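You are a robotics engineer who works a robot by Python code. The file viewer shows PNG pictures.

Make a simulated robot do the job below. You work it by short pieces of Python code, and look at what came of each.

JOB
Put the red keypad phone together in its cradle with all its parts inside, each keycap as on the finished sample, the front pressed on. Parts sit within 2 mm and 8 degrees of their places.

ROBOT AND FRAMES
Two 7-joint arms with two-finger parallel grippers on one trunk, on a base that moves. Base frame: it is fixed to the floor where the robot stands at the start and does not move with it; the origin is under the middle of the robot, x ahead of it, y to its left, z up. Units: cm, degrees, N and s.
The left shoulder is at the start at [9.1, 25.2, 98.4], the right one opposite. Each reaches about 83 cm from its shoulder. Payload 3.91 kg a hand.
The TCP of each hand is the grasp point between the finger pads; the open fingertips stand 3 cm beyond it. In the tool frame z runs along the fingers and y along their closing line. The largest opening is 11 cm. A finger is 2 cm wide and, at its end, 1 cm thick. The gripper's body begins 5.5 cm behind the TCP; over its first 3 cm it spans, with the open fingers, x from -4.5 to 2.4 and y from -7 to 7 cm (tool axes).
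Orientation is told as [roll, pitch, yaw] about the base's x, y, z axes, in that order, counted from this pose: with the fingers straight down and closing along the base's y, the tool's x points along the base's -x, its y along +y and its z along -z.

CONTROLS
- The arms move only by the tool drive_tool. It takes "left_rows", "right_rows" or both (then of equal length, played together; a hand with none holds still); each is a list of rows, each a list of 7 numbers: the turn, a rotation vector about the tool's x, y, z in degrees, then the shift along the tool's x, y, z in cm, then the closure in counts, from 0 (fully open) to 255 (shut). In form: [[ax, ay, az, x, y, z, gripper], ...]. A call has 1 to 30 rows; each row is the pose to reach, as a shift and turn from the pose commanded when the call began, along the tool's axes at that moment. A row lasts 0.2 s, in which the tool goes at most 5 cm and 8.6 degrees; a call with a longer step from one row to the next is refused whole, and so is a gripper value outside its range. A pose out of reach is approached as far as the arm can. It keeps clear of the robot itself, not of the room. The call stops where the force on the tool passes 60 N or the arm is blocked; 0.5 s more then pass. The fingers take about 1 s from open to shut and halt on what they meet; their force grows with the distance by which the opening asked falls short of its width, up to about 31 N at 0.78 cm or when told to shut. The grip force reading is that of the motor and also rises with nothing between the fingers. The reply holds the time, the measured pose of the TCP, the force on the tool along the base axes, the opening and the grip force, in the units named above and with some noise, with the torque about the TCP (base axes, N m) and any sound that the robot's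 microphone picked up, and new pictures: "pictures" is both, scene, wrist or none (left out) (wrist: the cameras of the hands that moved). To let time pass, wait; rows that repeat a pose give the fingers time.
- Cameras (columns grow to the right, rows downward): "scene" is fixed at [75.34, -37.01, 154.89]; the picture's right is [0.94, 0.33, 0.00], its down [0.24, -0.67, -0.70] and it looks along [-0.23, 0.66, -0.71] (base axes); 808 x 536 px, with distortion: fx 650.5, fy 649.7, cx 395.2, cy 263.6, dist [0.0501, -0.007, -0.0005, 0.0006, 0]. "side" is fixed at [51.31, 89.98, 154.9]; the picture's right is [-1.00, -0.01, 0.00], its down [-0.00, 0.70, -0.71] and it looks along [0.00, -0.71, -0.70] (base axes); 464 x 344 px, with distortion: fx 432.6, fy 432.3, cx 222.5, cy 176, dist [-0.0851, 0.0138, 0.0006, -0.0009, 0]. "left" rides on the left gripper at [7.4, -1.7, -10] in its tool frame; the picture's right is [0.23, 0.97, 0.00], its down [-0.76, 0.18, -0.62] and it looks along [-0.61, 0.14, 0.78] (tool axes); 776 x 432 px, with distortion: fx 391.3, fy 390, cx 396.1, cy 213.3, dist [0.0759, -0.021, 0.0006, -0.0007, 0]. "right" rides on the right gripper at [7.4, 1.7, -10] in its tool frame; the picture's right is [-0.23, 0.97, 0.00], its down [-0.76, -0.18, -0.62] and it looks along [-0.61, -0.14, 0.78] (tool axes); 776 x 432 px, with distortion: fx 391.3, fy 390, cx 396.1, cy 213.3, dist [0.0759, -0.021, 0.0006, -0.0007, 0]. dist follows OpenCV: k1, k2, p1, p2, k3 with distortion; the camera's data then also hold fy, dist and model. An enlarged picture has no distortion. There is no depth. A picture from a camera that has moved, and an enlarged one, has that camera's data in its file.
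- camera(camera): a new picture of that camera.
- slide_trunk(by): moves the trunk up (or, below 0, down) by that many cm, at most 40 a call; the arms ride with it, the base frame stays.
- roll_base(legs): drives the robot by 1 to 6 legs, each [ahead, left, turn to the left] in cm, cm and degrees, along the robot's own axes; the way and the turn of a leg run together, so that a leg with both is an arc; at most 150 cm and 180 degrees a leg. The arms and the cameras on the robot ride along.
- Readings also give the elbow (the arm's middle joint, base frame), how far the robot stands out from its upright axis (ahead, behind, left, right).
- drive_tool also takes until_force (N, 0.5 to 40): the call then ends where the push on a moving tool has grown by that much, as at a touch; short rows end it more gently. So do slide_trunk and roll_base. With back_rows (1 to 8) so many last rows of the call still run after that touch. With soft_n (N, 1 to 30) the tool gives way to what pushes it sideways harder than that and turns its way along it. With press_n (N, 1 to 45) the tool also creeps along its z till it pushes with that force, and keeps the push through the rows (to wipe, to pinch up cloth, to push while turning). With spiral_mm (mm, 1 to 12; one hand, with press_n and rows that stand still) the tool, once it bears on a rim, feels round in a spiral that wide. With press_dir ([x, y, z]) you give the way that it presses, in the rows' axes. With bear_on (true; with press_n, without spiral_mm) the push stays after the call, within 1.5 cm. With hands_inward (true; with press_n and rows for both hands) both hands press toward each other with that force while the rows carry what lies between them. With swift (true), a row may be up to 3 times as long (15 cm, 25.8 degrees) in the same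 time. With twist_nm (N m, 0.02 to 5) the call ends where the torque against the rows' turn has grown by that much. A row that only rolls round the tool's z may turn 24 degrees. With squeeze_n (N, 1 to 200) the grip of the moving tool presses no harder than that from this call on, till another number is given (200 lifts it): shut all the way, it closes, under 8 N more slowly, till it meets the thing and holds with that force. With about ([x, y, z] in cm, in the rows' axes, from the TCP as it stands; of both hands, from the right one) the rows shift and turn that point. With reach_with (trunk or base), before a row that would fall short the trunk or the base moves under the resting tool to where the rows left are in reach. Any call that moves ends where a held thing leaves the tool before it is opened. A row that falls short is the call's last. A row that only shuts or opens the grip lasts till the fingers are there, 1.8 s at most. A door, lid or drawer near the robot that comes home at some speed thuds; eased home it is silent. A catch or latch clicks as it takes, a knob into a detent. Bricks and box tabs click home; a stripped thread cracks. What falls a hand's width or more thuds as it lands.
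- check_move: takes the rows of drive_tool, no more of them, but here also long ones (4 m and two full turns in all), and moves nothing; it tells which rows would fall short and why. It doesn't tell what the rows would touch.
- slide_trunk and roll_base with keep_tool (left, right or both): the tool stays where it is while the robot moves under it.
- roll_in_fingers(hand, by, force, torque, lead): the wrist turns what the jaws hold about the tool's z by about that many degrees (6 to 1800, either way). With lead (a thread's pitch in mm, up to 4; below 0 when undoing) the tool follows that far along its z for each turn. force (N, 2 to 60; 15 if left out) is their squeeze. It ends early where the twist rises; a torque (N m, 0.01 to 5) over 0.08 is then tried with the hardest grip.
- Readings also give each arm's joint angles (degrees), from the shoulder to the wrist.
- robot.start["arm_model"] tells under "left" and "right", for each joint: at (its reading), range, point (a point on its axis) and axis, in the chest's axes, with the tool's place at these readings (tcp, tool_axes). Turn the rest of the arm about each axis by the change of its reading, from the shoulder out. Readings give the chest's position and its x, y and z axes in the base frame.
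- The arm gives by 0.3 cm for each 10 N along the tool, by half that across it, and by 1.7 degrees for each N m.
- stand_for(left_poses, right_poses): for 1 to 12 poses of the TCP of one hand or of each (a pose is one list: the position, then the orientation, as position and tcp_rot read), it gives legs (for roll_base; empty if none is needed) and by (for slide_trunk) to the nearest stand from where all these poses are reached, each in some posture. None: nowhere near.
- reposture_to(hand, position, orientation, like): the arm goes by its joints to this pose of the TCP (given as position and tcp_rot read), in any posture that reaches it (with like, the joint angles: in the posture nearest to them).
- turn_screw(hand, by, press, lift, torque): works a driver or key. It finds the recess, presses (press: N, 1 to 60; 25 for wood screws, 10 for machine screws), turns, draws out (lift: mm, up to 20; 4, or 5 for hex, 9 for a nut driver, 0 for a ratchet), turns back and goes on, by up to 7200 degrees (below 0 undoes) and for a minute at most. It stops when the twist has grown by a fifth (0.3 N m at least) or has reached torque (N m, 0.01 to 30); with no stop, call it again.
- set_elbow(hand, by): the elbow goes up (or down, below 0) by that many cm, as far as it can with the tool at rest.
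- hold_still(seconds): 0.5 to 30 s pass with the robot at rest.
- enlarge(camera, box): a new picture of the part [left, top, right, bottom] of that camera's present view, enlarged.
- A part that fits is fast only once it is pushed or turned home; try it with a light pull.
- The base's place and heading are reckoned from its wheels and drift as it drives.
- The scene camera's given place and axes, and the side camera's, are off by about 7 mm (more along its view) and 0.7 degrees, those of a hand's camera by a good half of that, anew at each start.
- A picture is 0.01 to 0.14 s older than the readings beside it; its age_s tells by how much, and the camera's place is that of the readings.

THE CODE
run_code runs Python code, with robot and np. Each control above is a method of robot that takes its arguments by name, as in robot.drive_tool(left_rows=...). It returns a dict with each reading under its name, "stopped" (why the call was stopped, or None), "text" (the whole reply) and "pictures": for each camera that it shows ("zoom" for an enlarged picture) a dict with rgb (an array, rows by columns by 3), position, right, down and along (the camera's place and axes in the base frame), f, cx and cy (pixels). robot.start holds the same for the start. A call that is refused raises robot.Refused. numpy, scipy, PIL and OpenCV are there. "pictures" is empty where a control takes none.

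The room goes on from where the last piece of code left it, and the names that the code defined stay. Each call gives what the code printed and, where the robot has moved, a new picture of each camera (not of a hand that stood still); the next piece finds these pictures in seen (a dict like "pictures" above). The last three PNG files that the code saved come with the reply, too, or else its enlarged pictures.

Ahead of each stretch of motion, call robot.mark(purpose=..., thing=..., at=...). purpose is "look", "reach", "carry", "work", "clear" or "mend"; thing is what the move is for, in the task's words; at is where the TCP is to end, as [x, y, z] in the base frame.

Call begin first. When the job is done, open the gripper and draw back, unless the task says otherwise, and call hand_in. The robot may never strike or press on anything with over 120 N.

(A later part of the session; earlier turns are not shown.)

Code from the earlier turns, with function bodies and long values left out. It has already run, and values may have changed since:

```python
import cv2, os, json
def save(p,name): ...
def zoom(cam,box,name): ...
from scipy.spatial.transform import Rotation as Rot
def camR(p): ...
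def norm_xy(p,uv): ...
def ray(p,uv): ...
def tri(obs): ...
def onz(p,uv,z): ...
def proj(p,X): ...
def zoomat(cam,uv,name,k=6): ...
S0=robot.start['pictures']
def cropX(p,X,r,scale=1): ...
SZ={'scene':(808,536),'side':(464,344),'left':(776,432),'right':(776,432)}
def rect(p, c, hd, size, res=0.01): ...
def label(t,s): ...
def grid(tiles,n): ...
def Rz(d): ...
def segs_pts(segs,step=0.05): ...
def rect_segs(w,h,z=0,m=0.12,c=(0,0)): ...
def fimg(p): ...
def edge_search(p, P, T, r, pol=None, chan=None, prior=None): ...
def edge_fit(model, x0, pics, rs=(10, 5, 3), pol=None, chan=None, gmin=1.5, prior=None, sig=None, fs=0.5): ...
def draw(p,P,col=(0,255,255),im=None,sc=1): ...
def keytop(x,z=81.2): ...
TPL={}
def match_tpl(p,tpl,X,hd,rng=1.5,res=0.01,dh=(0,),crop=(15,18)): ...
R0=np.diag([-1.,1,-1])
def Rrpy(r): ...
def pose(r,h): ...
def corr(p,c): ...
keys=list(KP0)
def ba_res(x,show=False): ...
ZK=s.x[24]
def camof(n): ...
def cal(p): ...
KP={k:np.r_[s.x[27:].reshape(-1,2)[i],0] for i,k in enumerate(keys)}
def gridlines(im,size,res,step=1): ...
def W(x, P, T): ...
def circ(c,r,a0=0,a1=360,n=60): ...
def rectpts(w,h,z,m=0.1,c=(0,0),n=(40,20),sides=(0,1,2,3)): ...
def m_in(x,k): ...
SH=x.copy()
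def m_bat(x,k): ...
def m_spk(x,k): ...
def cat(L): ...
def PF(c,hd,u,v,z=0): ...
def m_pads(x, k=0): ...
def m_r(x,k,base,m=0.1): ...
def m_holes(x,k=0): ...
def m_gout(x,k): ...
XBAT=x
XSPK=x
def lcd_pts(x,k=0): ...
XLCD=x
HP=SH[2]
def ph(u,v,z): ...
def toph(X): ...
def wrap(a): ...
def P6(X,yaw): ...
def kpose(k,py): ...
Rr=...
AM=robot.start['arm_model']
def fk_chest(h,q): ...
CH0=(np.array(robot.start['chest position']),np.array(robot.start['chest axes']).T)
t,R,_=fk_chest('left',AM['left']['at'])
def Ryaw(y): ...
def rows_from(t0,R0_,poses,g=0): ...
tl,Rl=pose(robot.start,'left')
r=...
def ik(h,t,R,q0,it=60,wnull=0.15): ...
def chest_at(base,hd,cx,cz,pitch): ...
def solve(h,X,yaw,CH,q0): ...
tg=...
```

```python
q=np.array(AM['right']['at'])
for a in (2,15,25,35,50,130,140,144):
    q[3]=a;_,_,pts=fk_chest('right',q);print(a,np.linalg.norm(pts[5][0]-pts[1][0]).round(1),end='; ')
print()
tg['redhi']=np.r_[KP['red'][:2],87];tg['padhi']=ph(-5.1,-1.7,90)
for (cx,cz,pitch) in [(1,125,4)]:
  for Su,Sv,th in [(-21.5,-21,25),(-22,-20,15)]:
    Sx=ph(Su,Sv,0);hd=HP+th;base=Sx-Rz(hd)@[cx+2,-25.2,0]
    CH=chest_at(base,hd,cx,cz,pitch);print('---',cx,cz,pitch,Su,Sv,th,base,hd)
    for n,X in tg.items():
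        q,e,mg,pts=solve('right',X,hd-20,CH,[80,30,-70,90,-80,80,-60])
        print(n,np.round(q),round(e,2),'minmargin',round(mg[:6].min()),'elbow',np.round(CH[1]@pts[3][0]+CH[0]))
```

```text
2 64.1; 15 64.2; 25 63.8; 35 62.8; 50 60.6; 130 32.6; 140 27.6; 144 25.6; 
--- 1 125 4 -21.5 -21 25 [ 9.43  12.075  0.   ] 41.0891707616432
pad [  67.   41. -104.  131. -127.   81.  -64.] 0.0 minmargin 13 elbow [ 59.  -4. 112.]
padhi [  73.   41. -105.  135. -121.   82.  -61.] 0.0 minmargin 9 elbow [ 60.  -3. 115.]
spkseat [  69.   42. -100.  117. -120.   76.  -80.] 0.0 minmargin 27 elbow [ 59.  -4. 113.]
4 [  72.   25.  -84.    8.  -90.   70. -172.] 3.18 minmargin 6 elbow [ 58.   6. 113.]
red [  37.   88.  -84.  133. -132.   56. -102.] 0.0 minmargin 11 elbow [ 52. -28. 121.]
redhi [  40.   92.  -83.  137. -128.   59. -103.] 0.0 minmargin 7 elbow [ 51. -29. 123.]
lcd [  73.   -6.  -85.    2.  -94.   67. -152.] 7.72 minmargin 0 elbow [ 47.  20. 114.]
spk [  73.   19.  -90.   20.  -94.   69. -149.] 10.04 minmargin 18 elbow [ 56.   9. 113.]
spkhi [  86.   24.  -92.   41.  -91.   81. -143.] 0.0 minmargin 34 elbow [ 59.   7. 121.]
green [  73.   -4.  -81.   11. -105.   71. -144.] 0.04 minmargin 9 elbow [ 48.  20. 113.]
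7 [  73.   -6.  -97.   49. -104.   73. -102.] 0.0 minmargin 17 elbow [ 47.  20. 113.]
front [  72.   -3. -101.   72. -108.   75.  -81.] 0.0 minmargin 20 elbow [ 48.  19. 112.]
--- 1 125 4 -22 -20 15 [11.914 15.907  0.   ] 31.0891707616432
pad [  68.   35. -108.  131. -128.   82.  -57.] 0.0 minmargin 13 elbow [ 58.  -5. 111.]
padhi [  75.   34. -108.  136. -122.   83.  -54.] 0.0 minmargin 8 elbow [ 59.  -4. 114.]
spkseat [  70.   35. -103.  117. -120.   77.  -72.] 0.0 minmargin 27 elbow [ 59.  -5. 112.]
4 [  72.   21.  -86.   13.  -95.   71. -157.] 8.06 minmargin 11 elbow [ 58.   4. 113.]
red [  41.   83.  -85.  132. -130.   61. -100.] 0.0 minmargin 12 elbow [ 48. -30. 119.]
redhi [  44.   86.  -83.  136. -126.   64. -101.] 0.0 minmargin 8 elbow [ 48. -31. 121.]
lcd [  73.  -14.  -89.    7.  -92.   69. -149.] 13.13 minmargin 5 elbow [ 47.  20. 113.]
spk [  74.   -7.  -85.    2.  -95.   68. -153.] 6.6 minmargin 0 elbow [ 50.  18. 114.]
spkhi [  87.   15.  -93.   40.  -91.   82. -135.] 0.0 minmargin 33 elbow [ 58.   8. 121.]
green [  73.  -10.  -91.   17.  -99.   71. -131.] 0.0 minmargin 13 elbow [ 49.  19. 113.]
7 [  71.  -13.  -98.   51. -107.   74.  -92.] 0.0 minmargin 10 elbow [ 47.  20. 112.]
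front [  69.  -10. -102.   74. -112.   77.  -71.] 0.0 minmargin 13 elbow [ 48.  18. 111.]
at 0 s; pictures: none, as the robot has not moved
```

```python
robot.mark(purpose='reach',thing='battery',at=[73.2,20.6,83.5])
r=robot.slide_trunk(by=18);print(r['text']);LAST=r
```

```text
time_s: 2.8
left_position: [33.28, 35.24, 130.43]
left_tcp_rot: [-0.1, 0.1, 0.1]
left_ft_force: [-0.2, 0.6, -0.3]
left_ft_torque: [0.0, -0.01, -0.01]
left_finger_gap: 11.0
left_grip_force: 0.0
left_joint angles: [27.6, 133.1, 29.2, 103.6, 141.3, -103.5, 30.7]
left_elbow: [7.08, 48.54, 139.89]
right_position: [36.24, -4.83, 125.98]
right_tcp_rot: [0.1, 0.0, -0.1]
right_ft_force: [-0.4, 0.1, 0.1]
right_ft_torque: [-0.01, 0.03, -0.01]
right_finger_gap: 11.01
right_grip_force: 0.0
right_joint angles: [138.6, 16.7, -65.7, 97.6, -59.9, 115.2, -86.9]
right_elbow: [35.27, -32.16, 130.65]
trunk travel left (down, up): [-42.3, 9.2]
robot x, y, heading: [-0.28, -0.04, 0.2]
stands out: [43.4, 28.1, 56.6, 39.1]
chest position: [3.88, -0.03, 116.9]
chest axes: [[0.9107, -0.0001, -0.4132], [0.0, 1.0, -0.0001], [0.4132, 0.0001, 0.9107]]
at 3 s; pictures: scene, right, left, side
```

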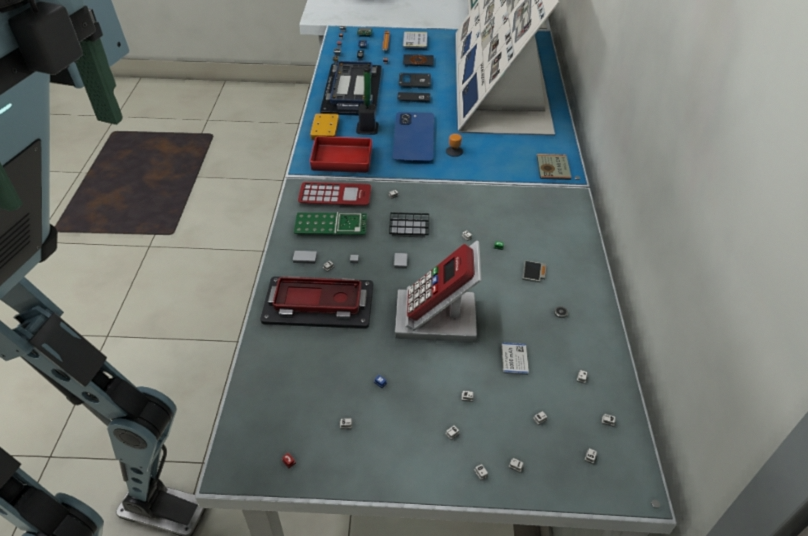

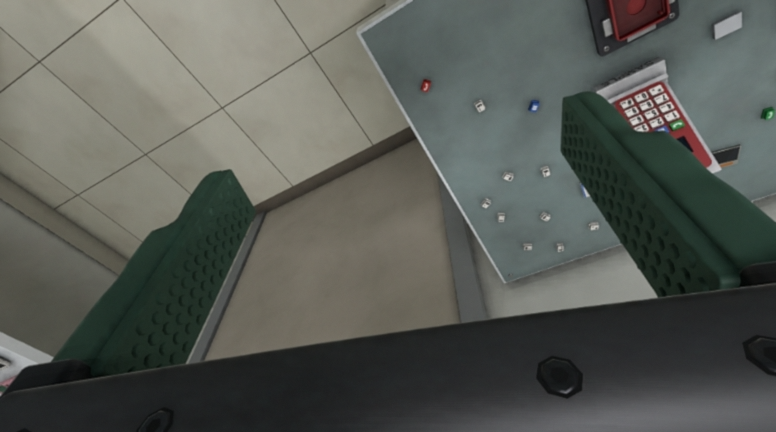

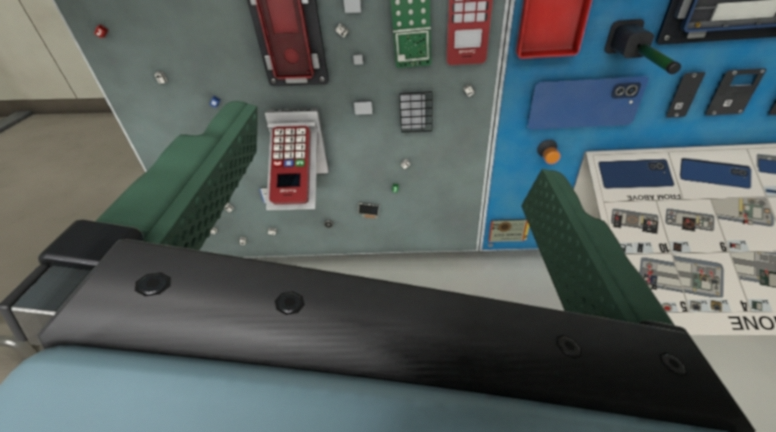

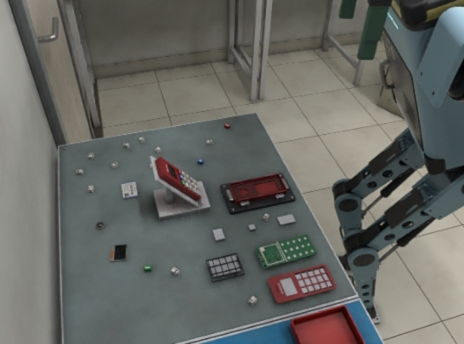

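```python
rs=[robot.camera(camera='right') for _ in range(6)]
print(rs[0]['text'],rs[0].keys())
for r in rs:
    p=r['pictures']['right'];print(p['position'],p['along'],p['right'],p['age_s'])
VIEWS=[]  # hand-camera calibration views
def key_sight(cam,ks,Wc=None,k=6,rng=1.2,thr=0.85):
    full=robot.camera(camera=cam)['pictures'][cam];full['cam']=cam;out=[]
    for n in ks:
        X=np.r_[KP[n][:2],ZK];uv=proj(cal(full),X)[0];Wd,Hh=SZ[cam]
        if not(8<uv[0]<Wd-8 and 8<uv[1]<Hh-8):continue
        z=zoomat(cam,uv,'tmp',k);z['cam']=cam
        s_,Y,h=match_tpl(cal(z),TPL[n],X,KP[n][2],rng=rng,dh=(-1,0,1))
        if s_>thr: out.append((n,{a:b for a,b in z.items() if a not in('rgb','_f')},proj(cal(z),Y)[0]));print(n,round(s_,3),Y-X)
    return out
VIEWS.append(dict(stand=0,obs=key_sight('right',keys)))
def hypo(base,hd):
    # world -> present robot frame, as if the robot stood at base, hd
    b0=LAST['robot x, y, heading']
    return lambda X,y:(np.r_[b0[:2],0]+Rz(b0[2]-hd)@(np.asarray(X,float)-np.r_[base[:2],0]),Ryaw(y-hd+b0[2]))
CHn=(np.array(LAST['chest position']),np.array(LAST['chest axes']).T);Sh=CHn[1]@[2,-25.2,0]+CHn[0];print('shoulder',Sh)
def stand(Su,Sv,th):
    hd=HP+th;return ph(Su,Sv,0)-Rz(hd)@[Sh[0]+0.28,-25.2,0],hd
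base,hd=stand(-17.5,-25,30);print(base,hd);f=hypo(base,hd)
tr_,Rr_=pose(LAST,'right');Y0=HP-90
def ck(seq):
    ps=[f(X,y) for X,y in seq];rows=rows_from(tr_,Rr_,ps)
    return robot.check_move(right_rows=rows)['text']
pre=[(ph(5,-10,105),hd-50),(ph(0,0,92),Y0)]
for n,seq in {'pad':[(ph(-5.1,-1.7,86),Y0),(ph(-5.1,-1.7,91),Y0),(ph(-5.1,1.7,86),Y0)],
 'lcd':[(ph(10,8,99),Y0),(np.r_[XLCD[:2],90],Y0-10),(np.r_[XLCD[:2],83.3],Y0-10)],
 'spk':[(ph(10,8,99),Y0),(np.r_[XSPK[:2],99],Y0),(np.r_[XSPK[:2],83.3],Y0)],
 '4':[(ph(10,-14,92),Y0-50),(np.r_[KP['4'][:2],88],Y0-105),(np.r_[KP['4'][:2],83.8],Y0-105)],
 '6':[(np.r_[KP['6'][:2],88],22),(np.r_[KP['6'][:2],83.8],22)],
 'red':[(np.r_[KP['red'][:2],87],-29),(np.r_[KP['red'][:2],83.8],-29)],
 'front':[(ph(-.5,25.4,88),16),(ph(-.5,25.4,83.8),16)],
 'green':[(ph(10,12,92),Y0-50),(np.r_[KP['green'][:2],88],Y0-101),(np.r_[KP['green'][:2],83.8],Y0-101)]}.items(): print(n,ck(pre+seq))
```

```text
taken dict_keys(['stopped', 'text', 'taken', 'pictures'])
[ 29.02  -3.17 135.96] [ 0.606 -0.141 -0.783] [0.229 0.973 0.001] 0.045
[ 29.02  -3.17 135.96] [ 0.606 -0.141 -0.783] [0.229 0.973 0.001] 0.045
[ 29.02  -3.17 135.96] [ 0.606 -0.141 -0.783] [0.229 0.973 0.001] 0.045
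[ 29.02  -3.17 135.96] [ 0.606 -0.141 -0.783] [0.229 0.973 0.001] 0.045
[ 29.02  -3.17 135.96] [ 0.606 -0.141 -0.783] [0.229 0.973 0.001] 0.045
[ 29.02  -3.17 135.96] [ 0.606 -0.141 -0.783] [0.229 0.973 0.001] 0.045
red 0.995 [0.027 0.05  0.   ]
ok 0.995 [0.055 0.082 0.   ]
# 0.986 [0.081 0.103 0.   ]
0 0.986 [0.083 0.078 0.   ]
1 0.974 [0.084 0.085 0.   ]
8 0.981 [0.1   0.109 0.   ]
5 0.972 [0.105 0.105 0.   ]
4 0.97 [0.116 0.123 0.   ]
* 0.968 [0.104 0.138 0.   ]
6 0.989 [0.039 0.069 0.   ]
9 0.983 [0.067 0.082 0.   ]
shoulder [  5.701 -25.23  116.076]
[10.903  5.487  0.   ] 46.0891707616432
pad every row is in reach
lcd every row is in reach
spk every row is in reach
4 right hand would fall short: row 4, 5 (row 4: joint 7 at its end (1 is at the shoulder); short by 11.1 cm and 112.0 degrees; another posture of the arm reaches the last pose; with reach_with the robot looks for a place from which the rows are in reach)
6 every row is in reach
red right hand would fall short: row 3, 4 (row 3: joint 4 at its end (1 is at the shoulder); short by 19.0 cm and 32.0 degrees; the last pose is in reach with the trunk moved by 5.0 cm; with reach_with the robot looks for a place from which the rows are in reach)
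front every row is in reach
green right hand would fall short: row 4, 5 (row 4: joint 7 at its end (1 is at the shoulder); short by 5.8 cm and 95.0 degrees; another posture of the arm reaches the last pose; with reach_with the robot looks for a place from which the rows are in reach)
at 3 s; pictures: scene, side, 138_zoom.png, 139_zoom.png, 140_zoom.png
```

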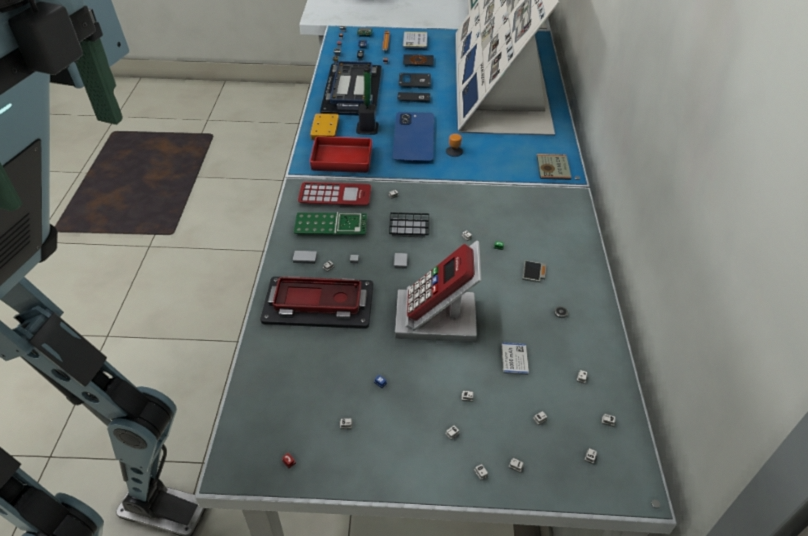

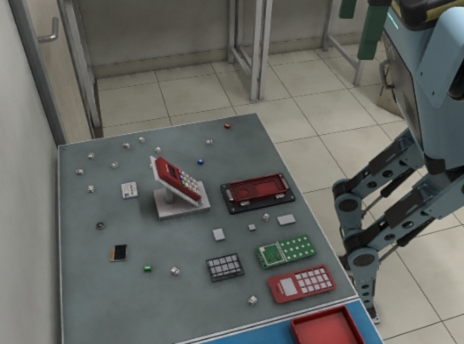

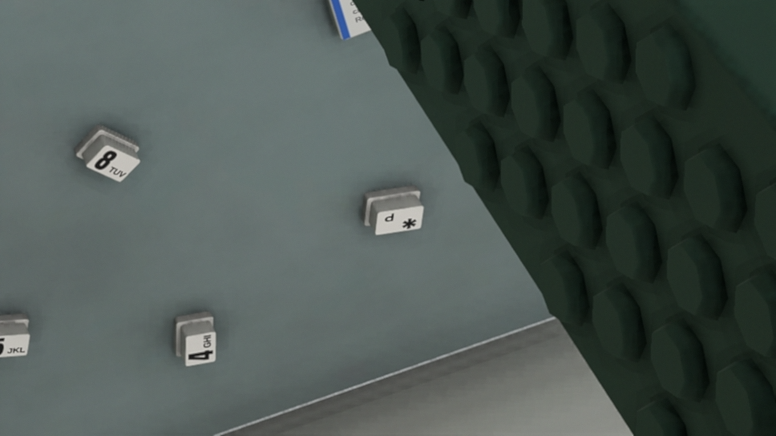

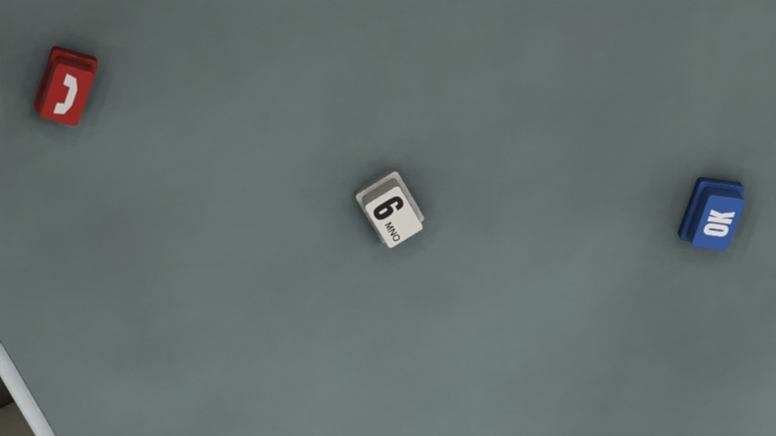

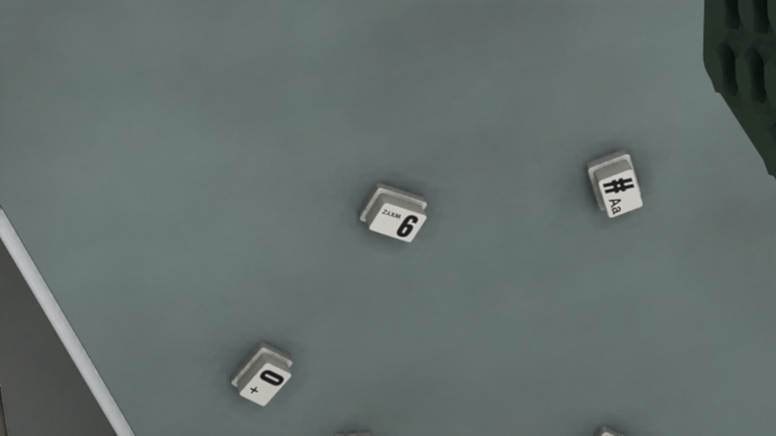

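```python
def ck(seq):
    b0=LAST['robot x, y, heading'];rows=[]
    for X,y in seq:
        t,R=f(X,y);yy=y-hd+b0[2]
        rows.append([0,0,float(-yy)]+[float(v) for v in Rr_.T@(t-tr_)]+[0])
    return robot.check_move(right_rows=rows)['text']
for n,seq in {'4':[(ph(10,-14,92),Y0-50),(np.r_[KP['4'][:2],88],Y0-105),(np.r_[KP['4'][:2],83.8],Y0-105)],
 'green':[(ph(10,12,92),Y0-50),(np.r_[KP['green'][:2],88],Y0-101),(np.r_[KP['green'][:2],83.8],Y0-101)],
 'bat':[(ph(10,-14,98),Y0-50),(np.r_[XBAT[:2],98],-164.7),(np.r_[XBAT[:2],83.3],-164.7)],
 'ok':[(np.r_[KP['ok'][:2],88],-201),(np.r_[KP['ok'][:2],83.8],-201)],
 '8':[(np.r_[KP['8'][:2],88],49),(np.r_[KP['8'][:2],83.8],49)],
 '5':[(np.r_[KP['5'][:2],88],-7.5),(np.r_[KP['5'][:2],83.8],-7.5),(ph(-2.5,0,88),-164),(ph(-2.5,0,86),-164)],
 '5b':[(np.r_[KP['5'][:2],88],82.5),(np.r_[KP['5'][:2],83.8],82.5)],
 'padv':[(ph(-5.1,-1.7,86),16),(ph(-5.1,-1.7,90),16),(ph(-5.1,-1.7,86),-164),(ph(-5.1,-1.7,86),106)],
 'board':[(ph(2,17.4,88),-162),(ph(2,17.4,84),-162),(ph(2,0,86),-164)]}.items(): print(n,ck(pre+seq))
print(seen['right']['position'])
```

```text
4 every row is in reach
green every row is in reach
bat every row is in reach
ok every row is in reach
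8 every row is in reach
5 every row is in reach
5b right hand would fall short: row 3, 4 (row 3: joint 7 at its end (1 is at the shoulder); short by 6.0 cm and 21.0 degrees; another posture of the arm reaches the last pose; with reach_with the robot looks for a place from which the rows are in reach)
padv every row is in reach
board every row is in reach
[ 29.02  -3.17 135.96]
at 3 s; pictures: scene, side
```

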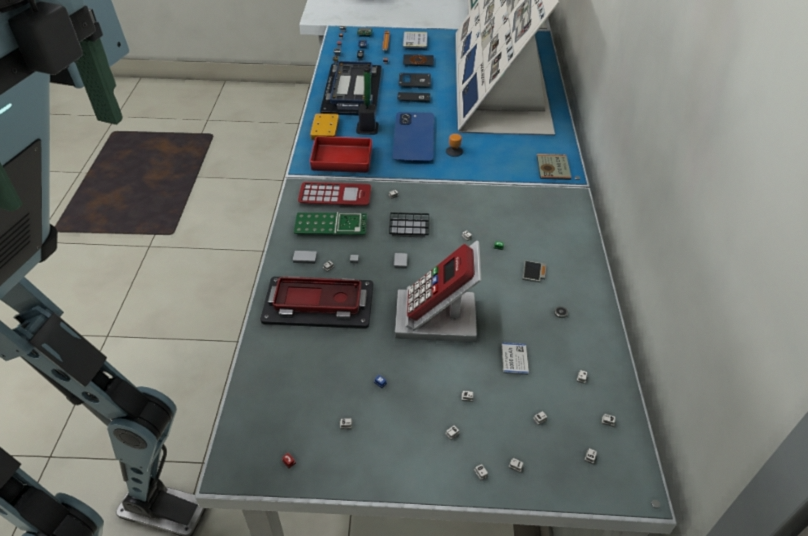

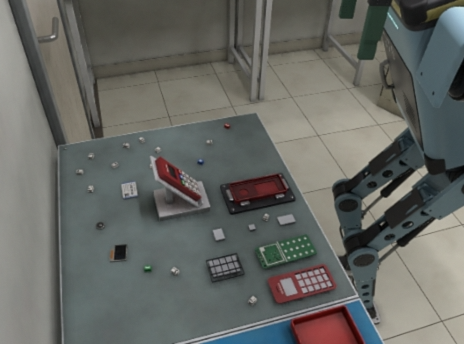

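```python
robot.mark(purpose='reach',thing='battery',at=[73.2,20.6,83.5])
r=robot.roll_base(legs=[[12.8,0.7,45.9]]);print(r['text']);LAST=r
```

```text
time_s: 5.4
left_position: [8.84, 53.52, 130.54]
left_tcp_rot: [0.1, -0.2, 45.6]
left_ft_force: [0.6, 0.5, -0.3]
left_ft_torque: [0.04, 0.0, 0.01]
left_finger_gap: 11.0
left_grip_force: 0.1
left_joint angles: [27.7, 133.1, 29.3, 103.5, 141.3, -103.6, 30.7]
left_elbow: [-18.83, 43.81, 140.03]
right_position: [39.51, 27.77, 126.16]
right_tcp_rot: [0.1, -0.1, 45.6]
right_ft_force: [0.1, 0.3, 1.3]
right_ft_torque: [-0.05, 0.01, -0.01]
right_finger_gap: 11.01
right_grip_force: 0.0
right_joint angles: [138.7, 16.6, -65.6, 97.6, -59.9, 115.2, -86.9]
right_elbow: [58.24, 8.11, 130.48]
trunk travel left (down, up): [-42.2, 9.2]
robot x, y, heading: [10.47, 5.48, 45.6]
stands out: [43.3, 28.1, 56.6, 39.0]
chest position: [13.56, 7.97, 116.82]
chest axes: [[0.6368, 0.6513, -0.4126], [-0.7151, 0.6991, 0.0], [0.2885, 0.2951, 0.9109]]
at 5 s; pictures: scene, right, left, side
```

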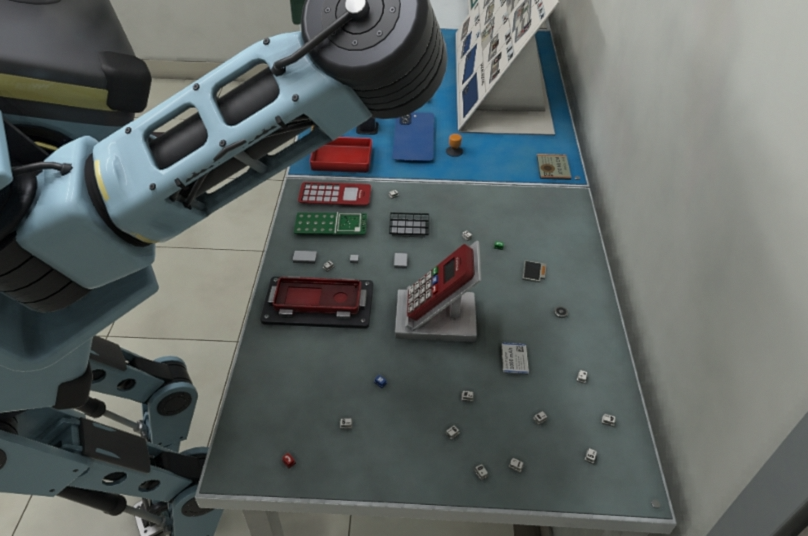

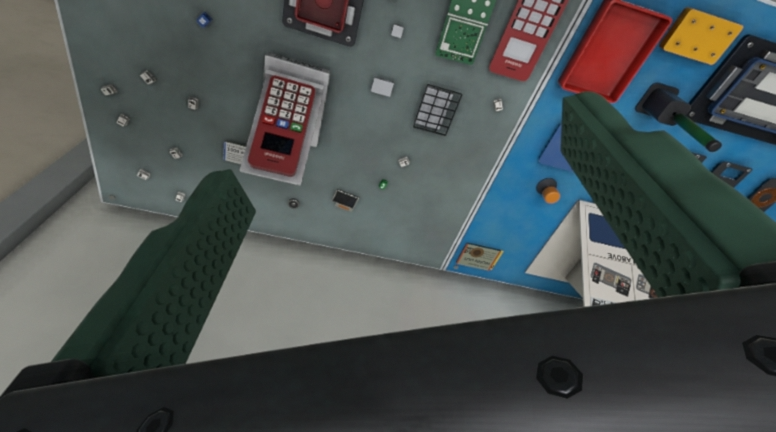

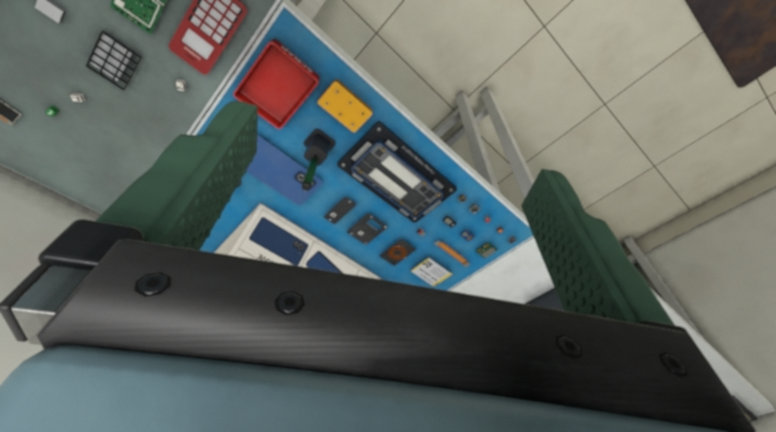

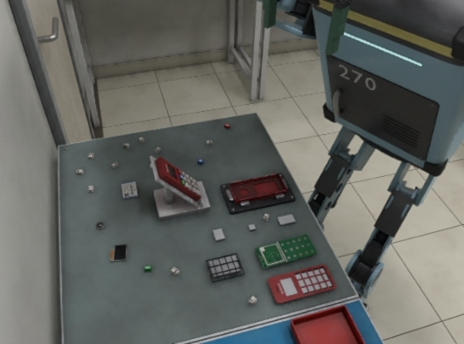

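```python
VIEWS.append(dict(stand=1,obs=key_sight('right',keys,rng=1.6)))
print(seen['right']['position'])
# hand outline from the start pictures, seen from the side camera
t,R=pose(robot.start,'left')
p=cal(S0['side']);ims=[]
def plane_view(p,t,R,y,res=0.05):
    gx,gz=np.meshgrid(np.arange(-12,14,res),np.arange(-26,4,res))
    P=t+gx[...,None]*R[:,0]+gz[...,None]*R[:,2]+y*R[:,1]
    uv=proj(p,P.reshape(-1,3)).reshape(*gx.shape,2).astype(np.float32);im=cv2.remap(p['rgb'],uv[...,0],uv[...,1],cv2.INTER_CUBIC)
    for x in range(-12,14,2): im[::6,int((x+12)/res)]=(255,255,0);cv2.putText(im,str(x),(int((x+12)/res),12),0,0.4,(255,255,0))
    for z in range(-26,4,2): im[int((z+26)/res),::6]=(255,255,0);cv2.putText(im,str(z),(0,int((z+26)/res)),0,0.4,(255,255,0))
    return im
t2,R2=pose(robot.start,'right')
save(grid([plane_view(p,t,R,0),plane_view(p,t2,R2,0)],2),'a.png')
```

```text
ok 0.996 [ 0.    -0.075  0.   ]
# 0.987 [ 0.028 -0.066  0.   ]
0 0.992 [ 0.022 -0.095  0.   ]
1 0.982 [ 0.029 -0.094  0.   ]
8 0.989 [ 0.049 -0.079  0.   ]
5 0.983 [ 0.046 -0.087  0.   ]
4 0.973 [ 0.06 -0.08  0.  ]
green 0.994 [0.092 0.049 0.   ]
3 0.993 [0.077 0.059 0.   ]
7 0.981 [0.021 0.114 0.   ]
9 0.99 [ 0.015 -0.089  0.   ]
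[ 33.24  23.66 136.19]
at 5 s; pictures: a.png
```

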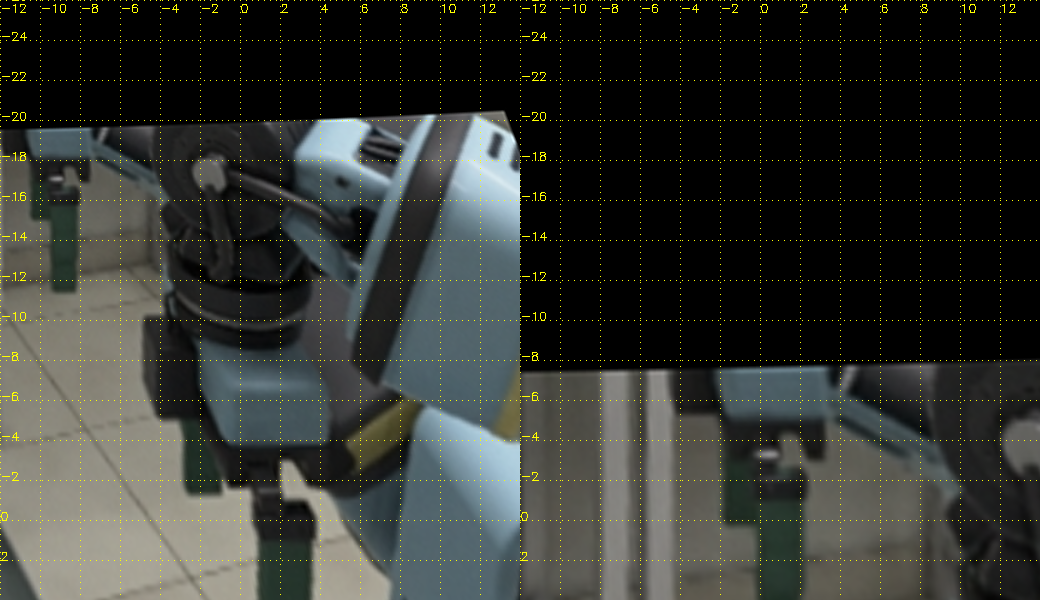

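```python
LOG=[]
CMD=dict(t=np.array([39.51,27.77,126.13]),yaw=45.6,tilt=np.zeros(2),g=0.0)
def Rc(yaw,tilt): return Rz(yaw)@R0@Rot.from_rotvec(np.radians([tilt[0],tilt[1],0])).as_matrix()
def cnt(gap): return float(np.clip(255*(1-gap/11),0,255))
def mkrows(seq):
    # seq: list of (t,yaw,tilt,g)
    Rs=Rc(CMD['yaw'],CMD['tilt']);rows=[]
    for t,y,tl,g in seq:
        v=Rot.from_matrix(Rs.T@Rc(y,tl)).as_rotvec(degrees=True);want=-(y-CMD['yaw']);n=np.linalg.norm(v)
        if n>1e-6:
            v=min([v,v*(1-360/n)],key=lambda w:abs(w[2]-want))
        rows.append([round(float(a),4) for a in np.r_[v,Rs.T@(np.asarray(t,float)-CMD['t'])]]+[round(float(g),2)])
    return rows
def brief(r):
    return 't%.1f pos%s rot%s F%s gap%.2f gf%.1f q%s trunk%s %s'%(r['time_s'],r['right_position'],r['right_tcp_rot'],r['right_ft_force'],r['right_finger_gap'],r['right_grip_force'],np.round(r['right_joint angles']).astype(int).tolist(),r['trunk travel left (down, up)'][1],r['stopped'] or '')
KNOWN=set(robot.start.keys())
def run(seq,show=True,**kw):
    global LAST
    r=robot.drive_tool(right_rows=mkrows(seq),**kw);LAST=r
    t,y,tl,g=seq[-1];CMD.update(t=np.array(t,float),yaw=y,tilt=np.array(tl,float),g=g)
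    LOG.append((dict(CMD),{k:v for k,v in r.items() if k!='pictures'}))
    if show: print(brief(r),'err',np.array(r['right_position'])-CMD['t'],{k:v for k,v in r.items() if k not in KNOWN})
    return r
def path(way,yaw=None,gap=None,g=None,tilt=None,v=4.6,w=8.3,a0=0.9,a1=0.7,rad=4.0,zfree=None,gspan=(0.1,0.8),yspan=None):
    pts=[CMD['t']]+[np.array(p,float) for p in way];out=[pts[0]]
    for i in range(1,len(pts)-1):
        a,b,c=pts[i-1:i+2];la,lc=np.linalg.norm(b-a),np.linalg.norm(c-b)
        ra=min(rad,la*(0.5 if i>1 else 0.75));rc=min(rad,lc*(0.5 if i<len(pts)-2 else 0.75))
        A=b+(a-b)/la*ra;C=b+(c-b)/lc*rc
        for s_ in np.linspace(0,1,20): out.append((1-s_)**2*A+2*s_*(1-s_)*b+s_**2*C)
    out.append(pts[-1]);out=np.array(out);L=np.r_[0,np.cumsum(np.linalg.norm(np.diff(out,axis=0),axis=1))]
    S=np.linspace(0,L[-1],600);P=np.c_[[np.interp(S,L,out[:,k]) for k in range(3)]].T
    yaw=CMD['yaw'] if yaw is None else yaw;tilt=CMD['tilt'] if tilt is None else np.array(tilt,float)
    ys=(0,0) if yspan is None else yspan
    fr=np.clip((S-ys[0])/max(L[-1]-ys[0]-ys[1],1e-6),0,1);Y=CMD['yaw']+(yaw-CMD['yaw'])*fr
    vl=np.minimum(v,np.minimum(np.sqrt(2*a0*S+ (0.3*a0)**2),np.sqrt(2*a1*(L[-1]-S)+(0.3*a1)**2)))
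    cost=np.maximum(np.diff(S)/((vl[1:]+vl[:-1])/2),np.abs(np.diff(Y))/w);Tm=np.r_[0,np.cumsum(cost)];n=max(1,int(np.ceil(Tm[-1])))
    g1=cnt(gap) if gap is not None else (CMD['g'] if g is None else g);seq=[]
    for i in range(1,n+1):
        tt=Tm[-1]*i/n;f_=np.clip((i/n-gspan[0])/(gspan[1]-gspan[0]),0,1)
        seq.append((np.array([np.interp(tt,Tm,P[:,k]) for k in range(3)]),float(np.interp(tt,Tm,Y)),CMD['tilt']+(tilt-CMD['tilt'])*np.interp(tt,Tm,fr),CMD['g']+(g1-CMD['g'])*f_))
    return seq
# clearance of the hand from the sample on its stand
SMP=np.array([ph(u,v,z) for u in np.arange(12,23.6,0.5) for v in np.arange(-6.2,2.3,0.5) for z in np.arange(80.5,min(92.9,84.5+(u-13)*1.0)+0.01,0.5)]+[ph(23.1,v,92.8) for v in np.arange(-6,2.1,0.5)])
def clear(seq,ext=0):
    m=99
    for t,y,tl,g in seq:
        Q=(SMP-t)@Rc(y,tl);gp=11*(1-g/255)/2+1.8
        for lo,hi in [((-1-ext,-gp,-5.5),(1+ext,gp,3.6)),((-4.5,-7,-12),(2.6,7,-5.5)),((-4.2,-5,-25),(4.2,5,-12)),((2,-2,-14),(10.5,5,-7.5))]:
            m=min(m,np.linalg.norm(np.maximum(0,np.maximum(np.array(lo)-Q,Q-np.array(hi))),axis=1).min())
    return round(float(m),2)
def go(seq,check=True,minclear=0.8,ext=0,**kw):
    c=clear(seq,ext);assert c>=minclear,('too near the sample',c)
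    while len(seq)>0:
        n=len(seq) if len(seq)<=30 else (len(seq)+1)//2
        if check:
            tx=robot.check_move(right_rows=mkrows(seq[:n]))['text'];assert 'every row' in tx,tx
        r=run(seq[:n],**kw);seq=seq[n:]
        if r['stopped']:break
    return r
YB=XBAT[2]-90-180
seq=path([np.r_[XBAT[:2]+[-1,0],103],np.r_[XBAT[:2],88.5]],yaw=YB,gap=6.0,rad=8,yspan=(0,4))
print(len(seq),clear(seq),clear([(np.r_[XBAT[:2],83.3],YB,(0,0),cnt(6))]))
robot.mark(purpose='reach',thing='battery',at=[float(XBAT[0]),float(XBAT[1]),83.5])
r=go(seq)
```

```text
30 1.67 0.76
t11.8 pos[73.17, 20.59, 88.43] rot[-0.2, -0.3, -164.5] F[0.3, -0.5, -1.4] gap6.02 gf0.1 q[123, 48, -119, 87, -82, 68, 66] trunk9.2  err [ 0.016 -0.035 -0.07 ] {"right joints allow a turn about the tool's z of": [110.0, -230.0]}
at 12 s; pictures: scene, right, side
```

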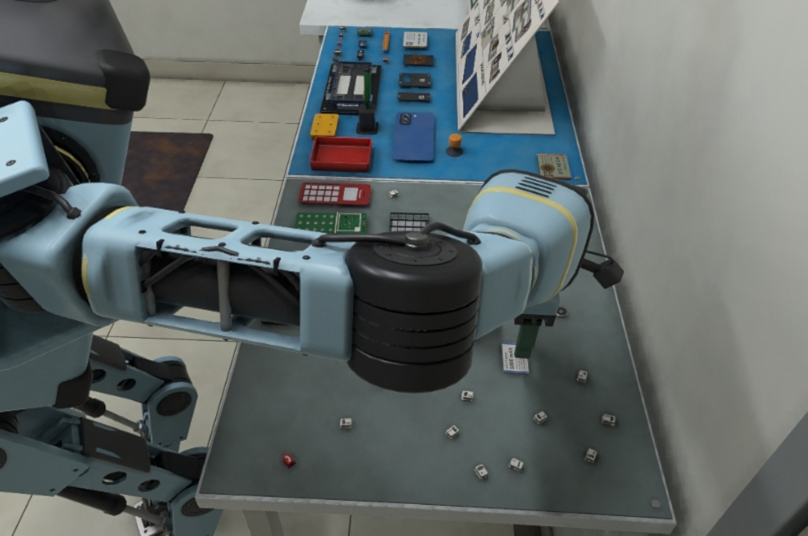

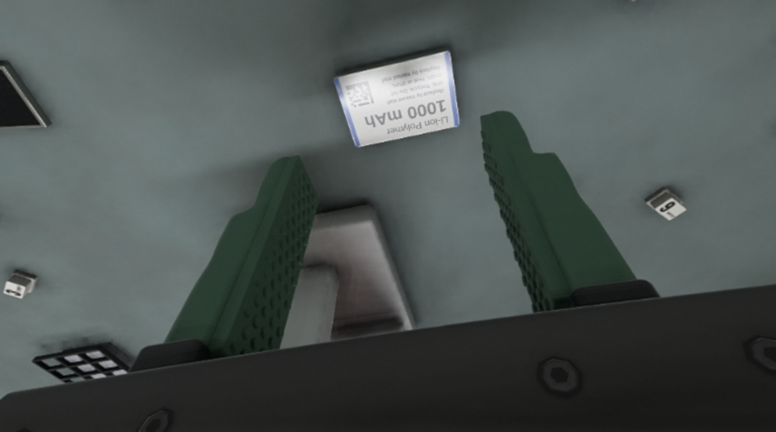

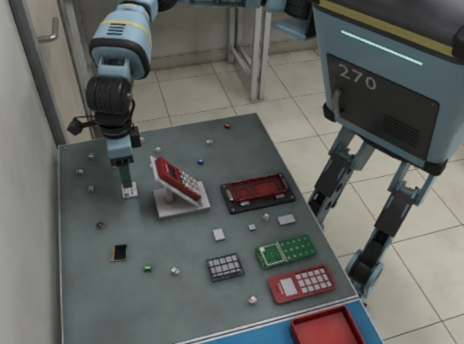

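```python
def full(cam):
    p=robot.camera(camera=cam)['pictures'][cam];p['cam']=cam;return p
FULL={'scene':S0['scene'],'side':S0['side']}
def look(cam,X,k=6,name='tmp',base=None):
    p=base or FULL.get(cam) or full(cam)
    z=zoomat(cam,proj(cal(p),X)[0],name,k);z['cam']=cam;return z
F=full('right');print(F['position'],F['along'],F['right'])
VIEWS.append(dict(stand=1,obs=key_sight('right',keys,k=5)))
zb=look('right',np.r_[XBAT[:2],XBAT[3]],3.5,'r_bat1',F)
mb=lambda x,k:W(x,*rectpts(XBAT[4],XBAT[5],x[3],0.3))
x,i=edge_fit(mb,XBAT[:4],[cal(zb)],rs=(10,4,2),pol=1,chan=[0,0,1]);print(x,x-XBAT[:4],i['med'],i['inl'])
t,R=pose(LAST,'right')
def fing_pts(gap,z=2.983,wd=0.982):
    S=[]
    for sg in(-1,1): S+=[((-wd,sg*gap/2,z),(wd,sg*gap/2,z)),((wd,sg*gap/2,z),(wd,sg*gap/2,0)),((-wd,sg*gap/2,z),(-wd,sg*gap/2,0))]
    return segs_pts(S,0.04)[0]
zs=look('scene',t+R@[0,0,3]);zd=look('side',t+R@[0,0,3]);zd2=look('side',ph(24,-6,94),3)
zf=look('right',t+R@[0,0,2],2,'r_f1',F)
FP=fing_pts(6.02)@R.T+t
save(grid([draw(cal(zb),mb(x,0)[0]),draw(cal(zs),FP),draw(cal(zd),FP,sc=1.5),draw(cal(zf),FP),cv2.resize(zd2['rgb'],None,fx=1.5,fy=1.5)],2),'a.png')
```

```text
[80.73 20.88 98.33] [-0.626 -0.026 -0.779] [ 0.043 -0.999 -0.001]
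3 0.974 [ 0.167 -0.412  0.   ]
9 0.989 [ 0.037 -0.229  0.   ]
[ 73.041  20.573 105.312  80.477] [-0.113 -0.052 -0.03  -0.203] 0.07148204255215315 0.99
at 12 s; pictures: a.png
```

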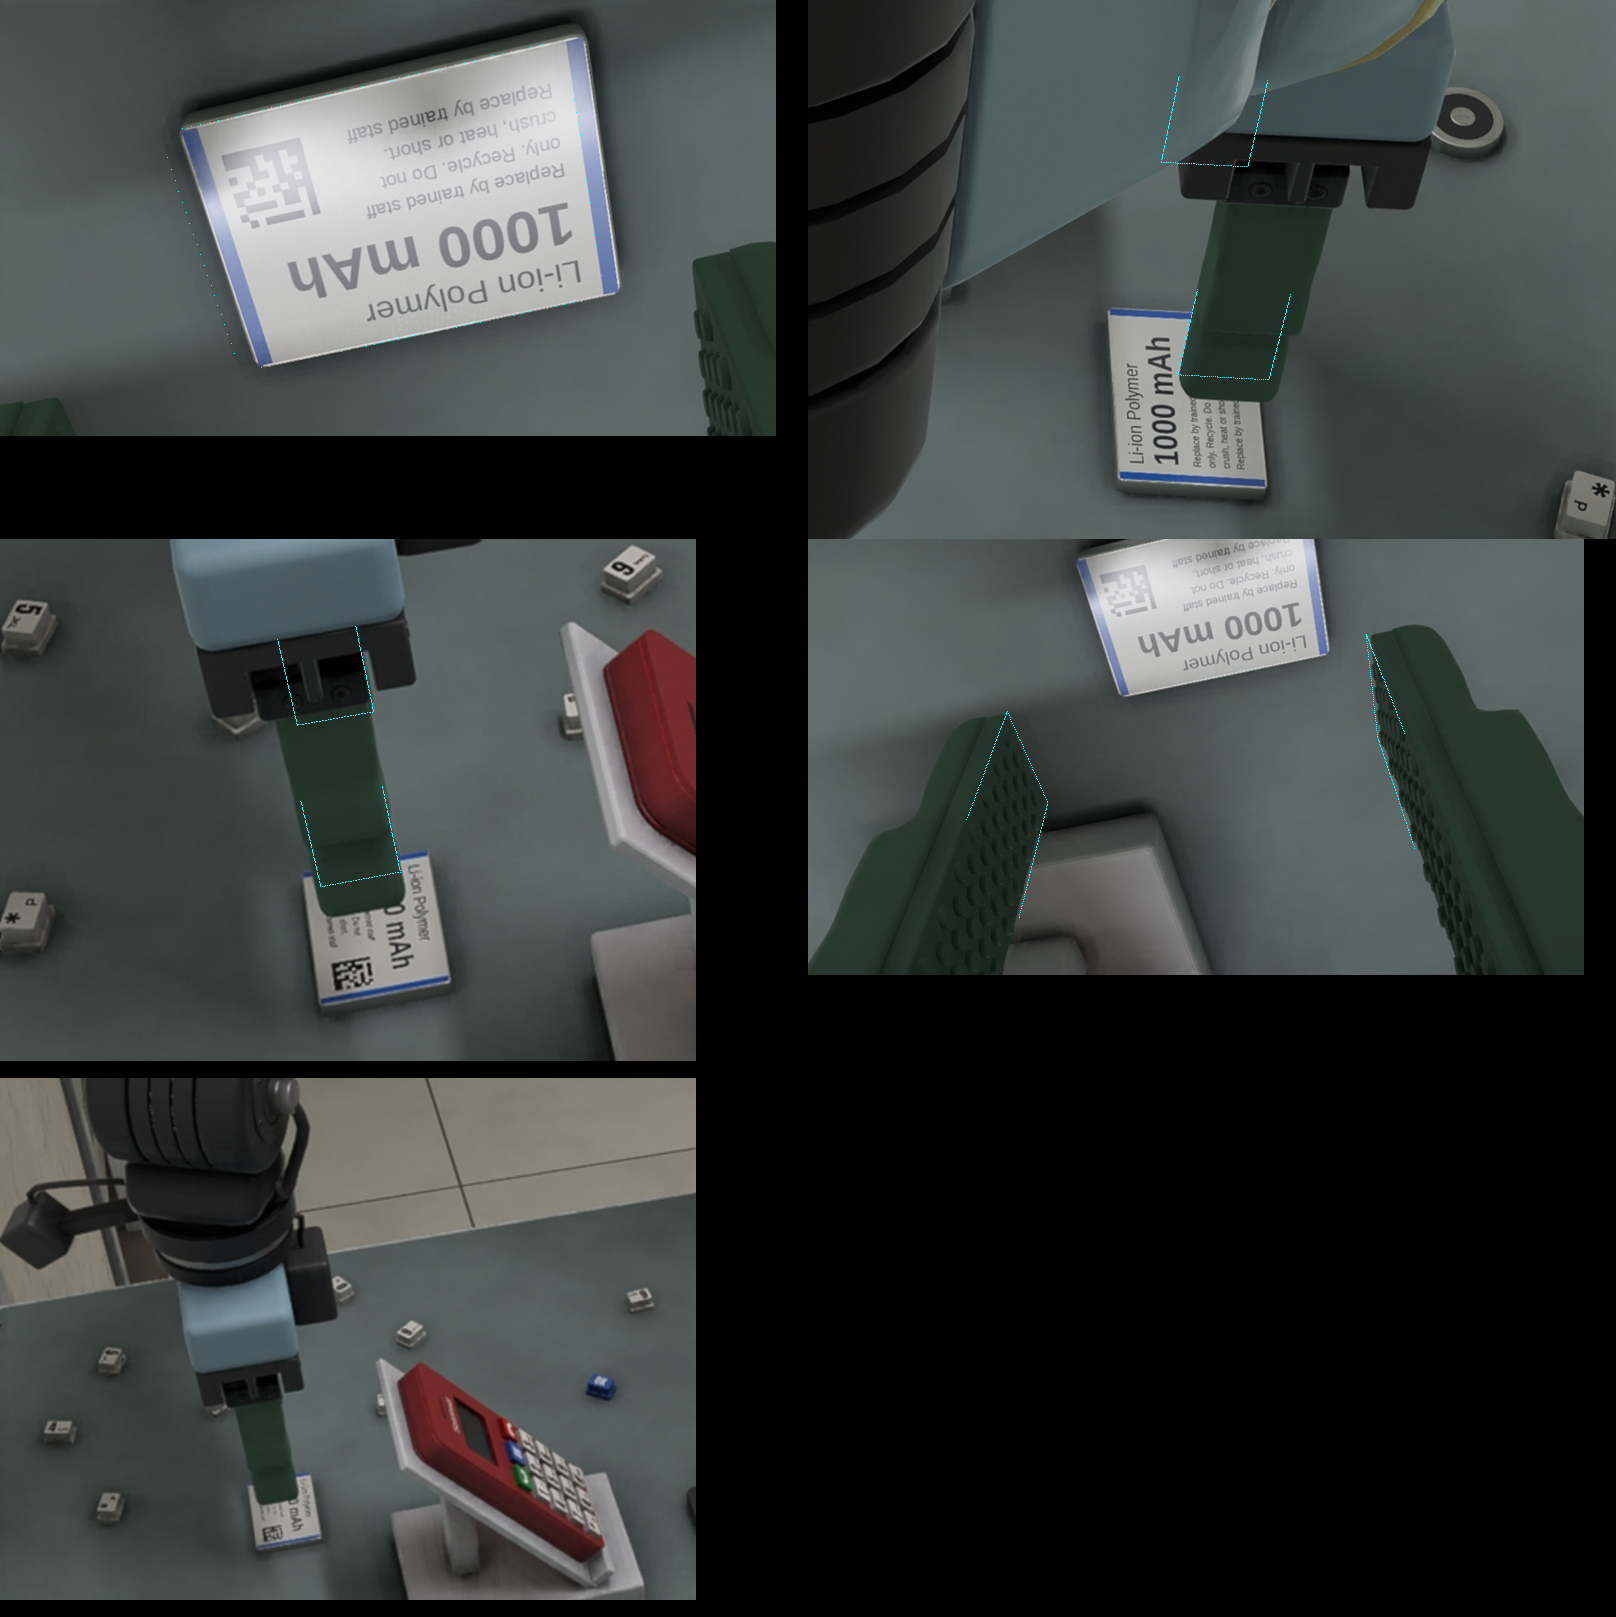

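```python
ims=[]
for sg in(-1,1):
    z=look('right',t+R@[0,sg*3.3,2.6],6,f'r_tip{sg}',F);im=np.clip(z['rgb'].astype(float)*2,0,255).astype(np.uint8);ims.append(draw(cal(z),FP,im=im))
def tplof(p,X,hd,size,res=0.01): return rect(p,X,hd,size,res)
BT=[]
for du,dv in [(-1.9,-1),(-1.9,1),(1.9,-1),(1.9,1)]:
    X=np.r_[XBAT[:2],XBAT[3]]+Rz(XBAT[2])@[du,dv,0];tp=tplof(cal('s_bat'),X,XBAT[2],(1.5,1.6))
    s_,Y,h=match_tpl(cal(zb),tp,X,XBAT[2],rng=0.5);print(s_,Y-X);BT.append((X,proj(cal(zb),Y)[0]))
ims.append(cv2.resize(np.clip(zs['rgb'][250:450,330:560]*2.,0,255).astype(np.uint8),None,fx=2.1,fy=2.1))
save(grid(ims,2),'a.png')
```

```text
0.6683837 [-0.234 -0.583  0.   ]
0.9088568 [ 0.034 -0.269  0.   ]
0.22152156 [ 0.038 -0.299  0.   ]
0.9259088 [ 0.046 -0.295  0.   ]
at 12 s; pictures: a.png
```

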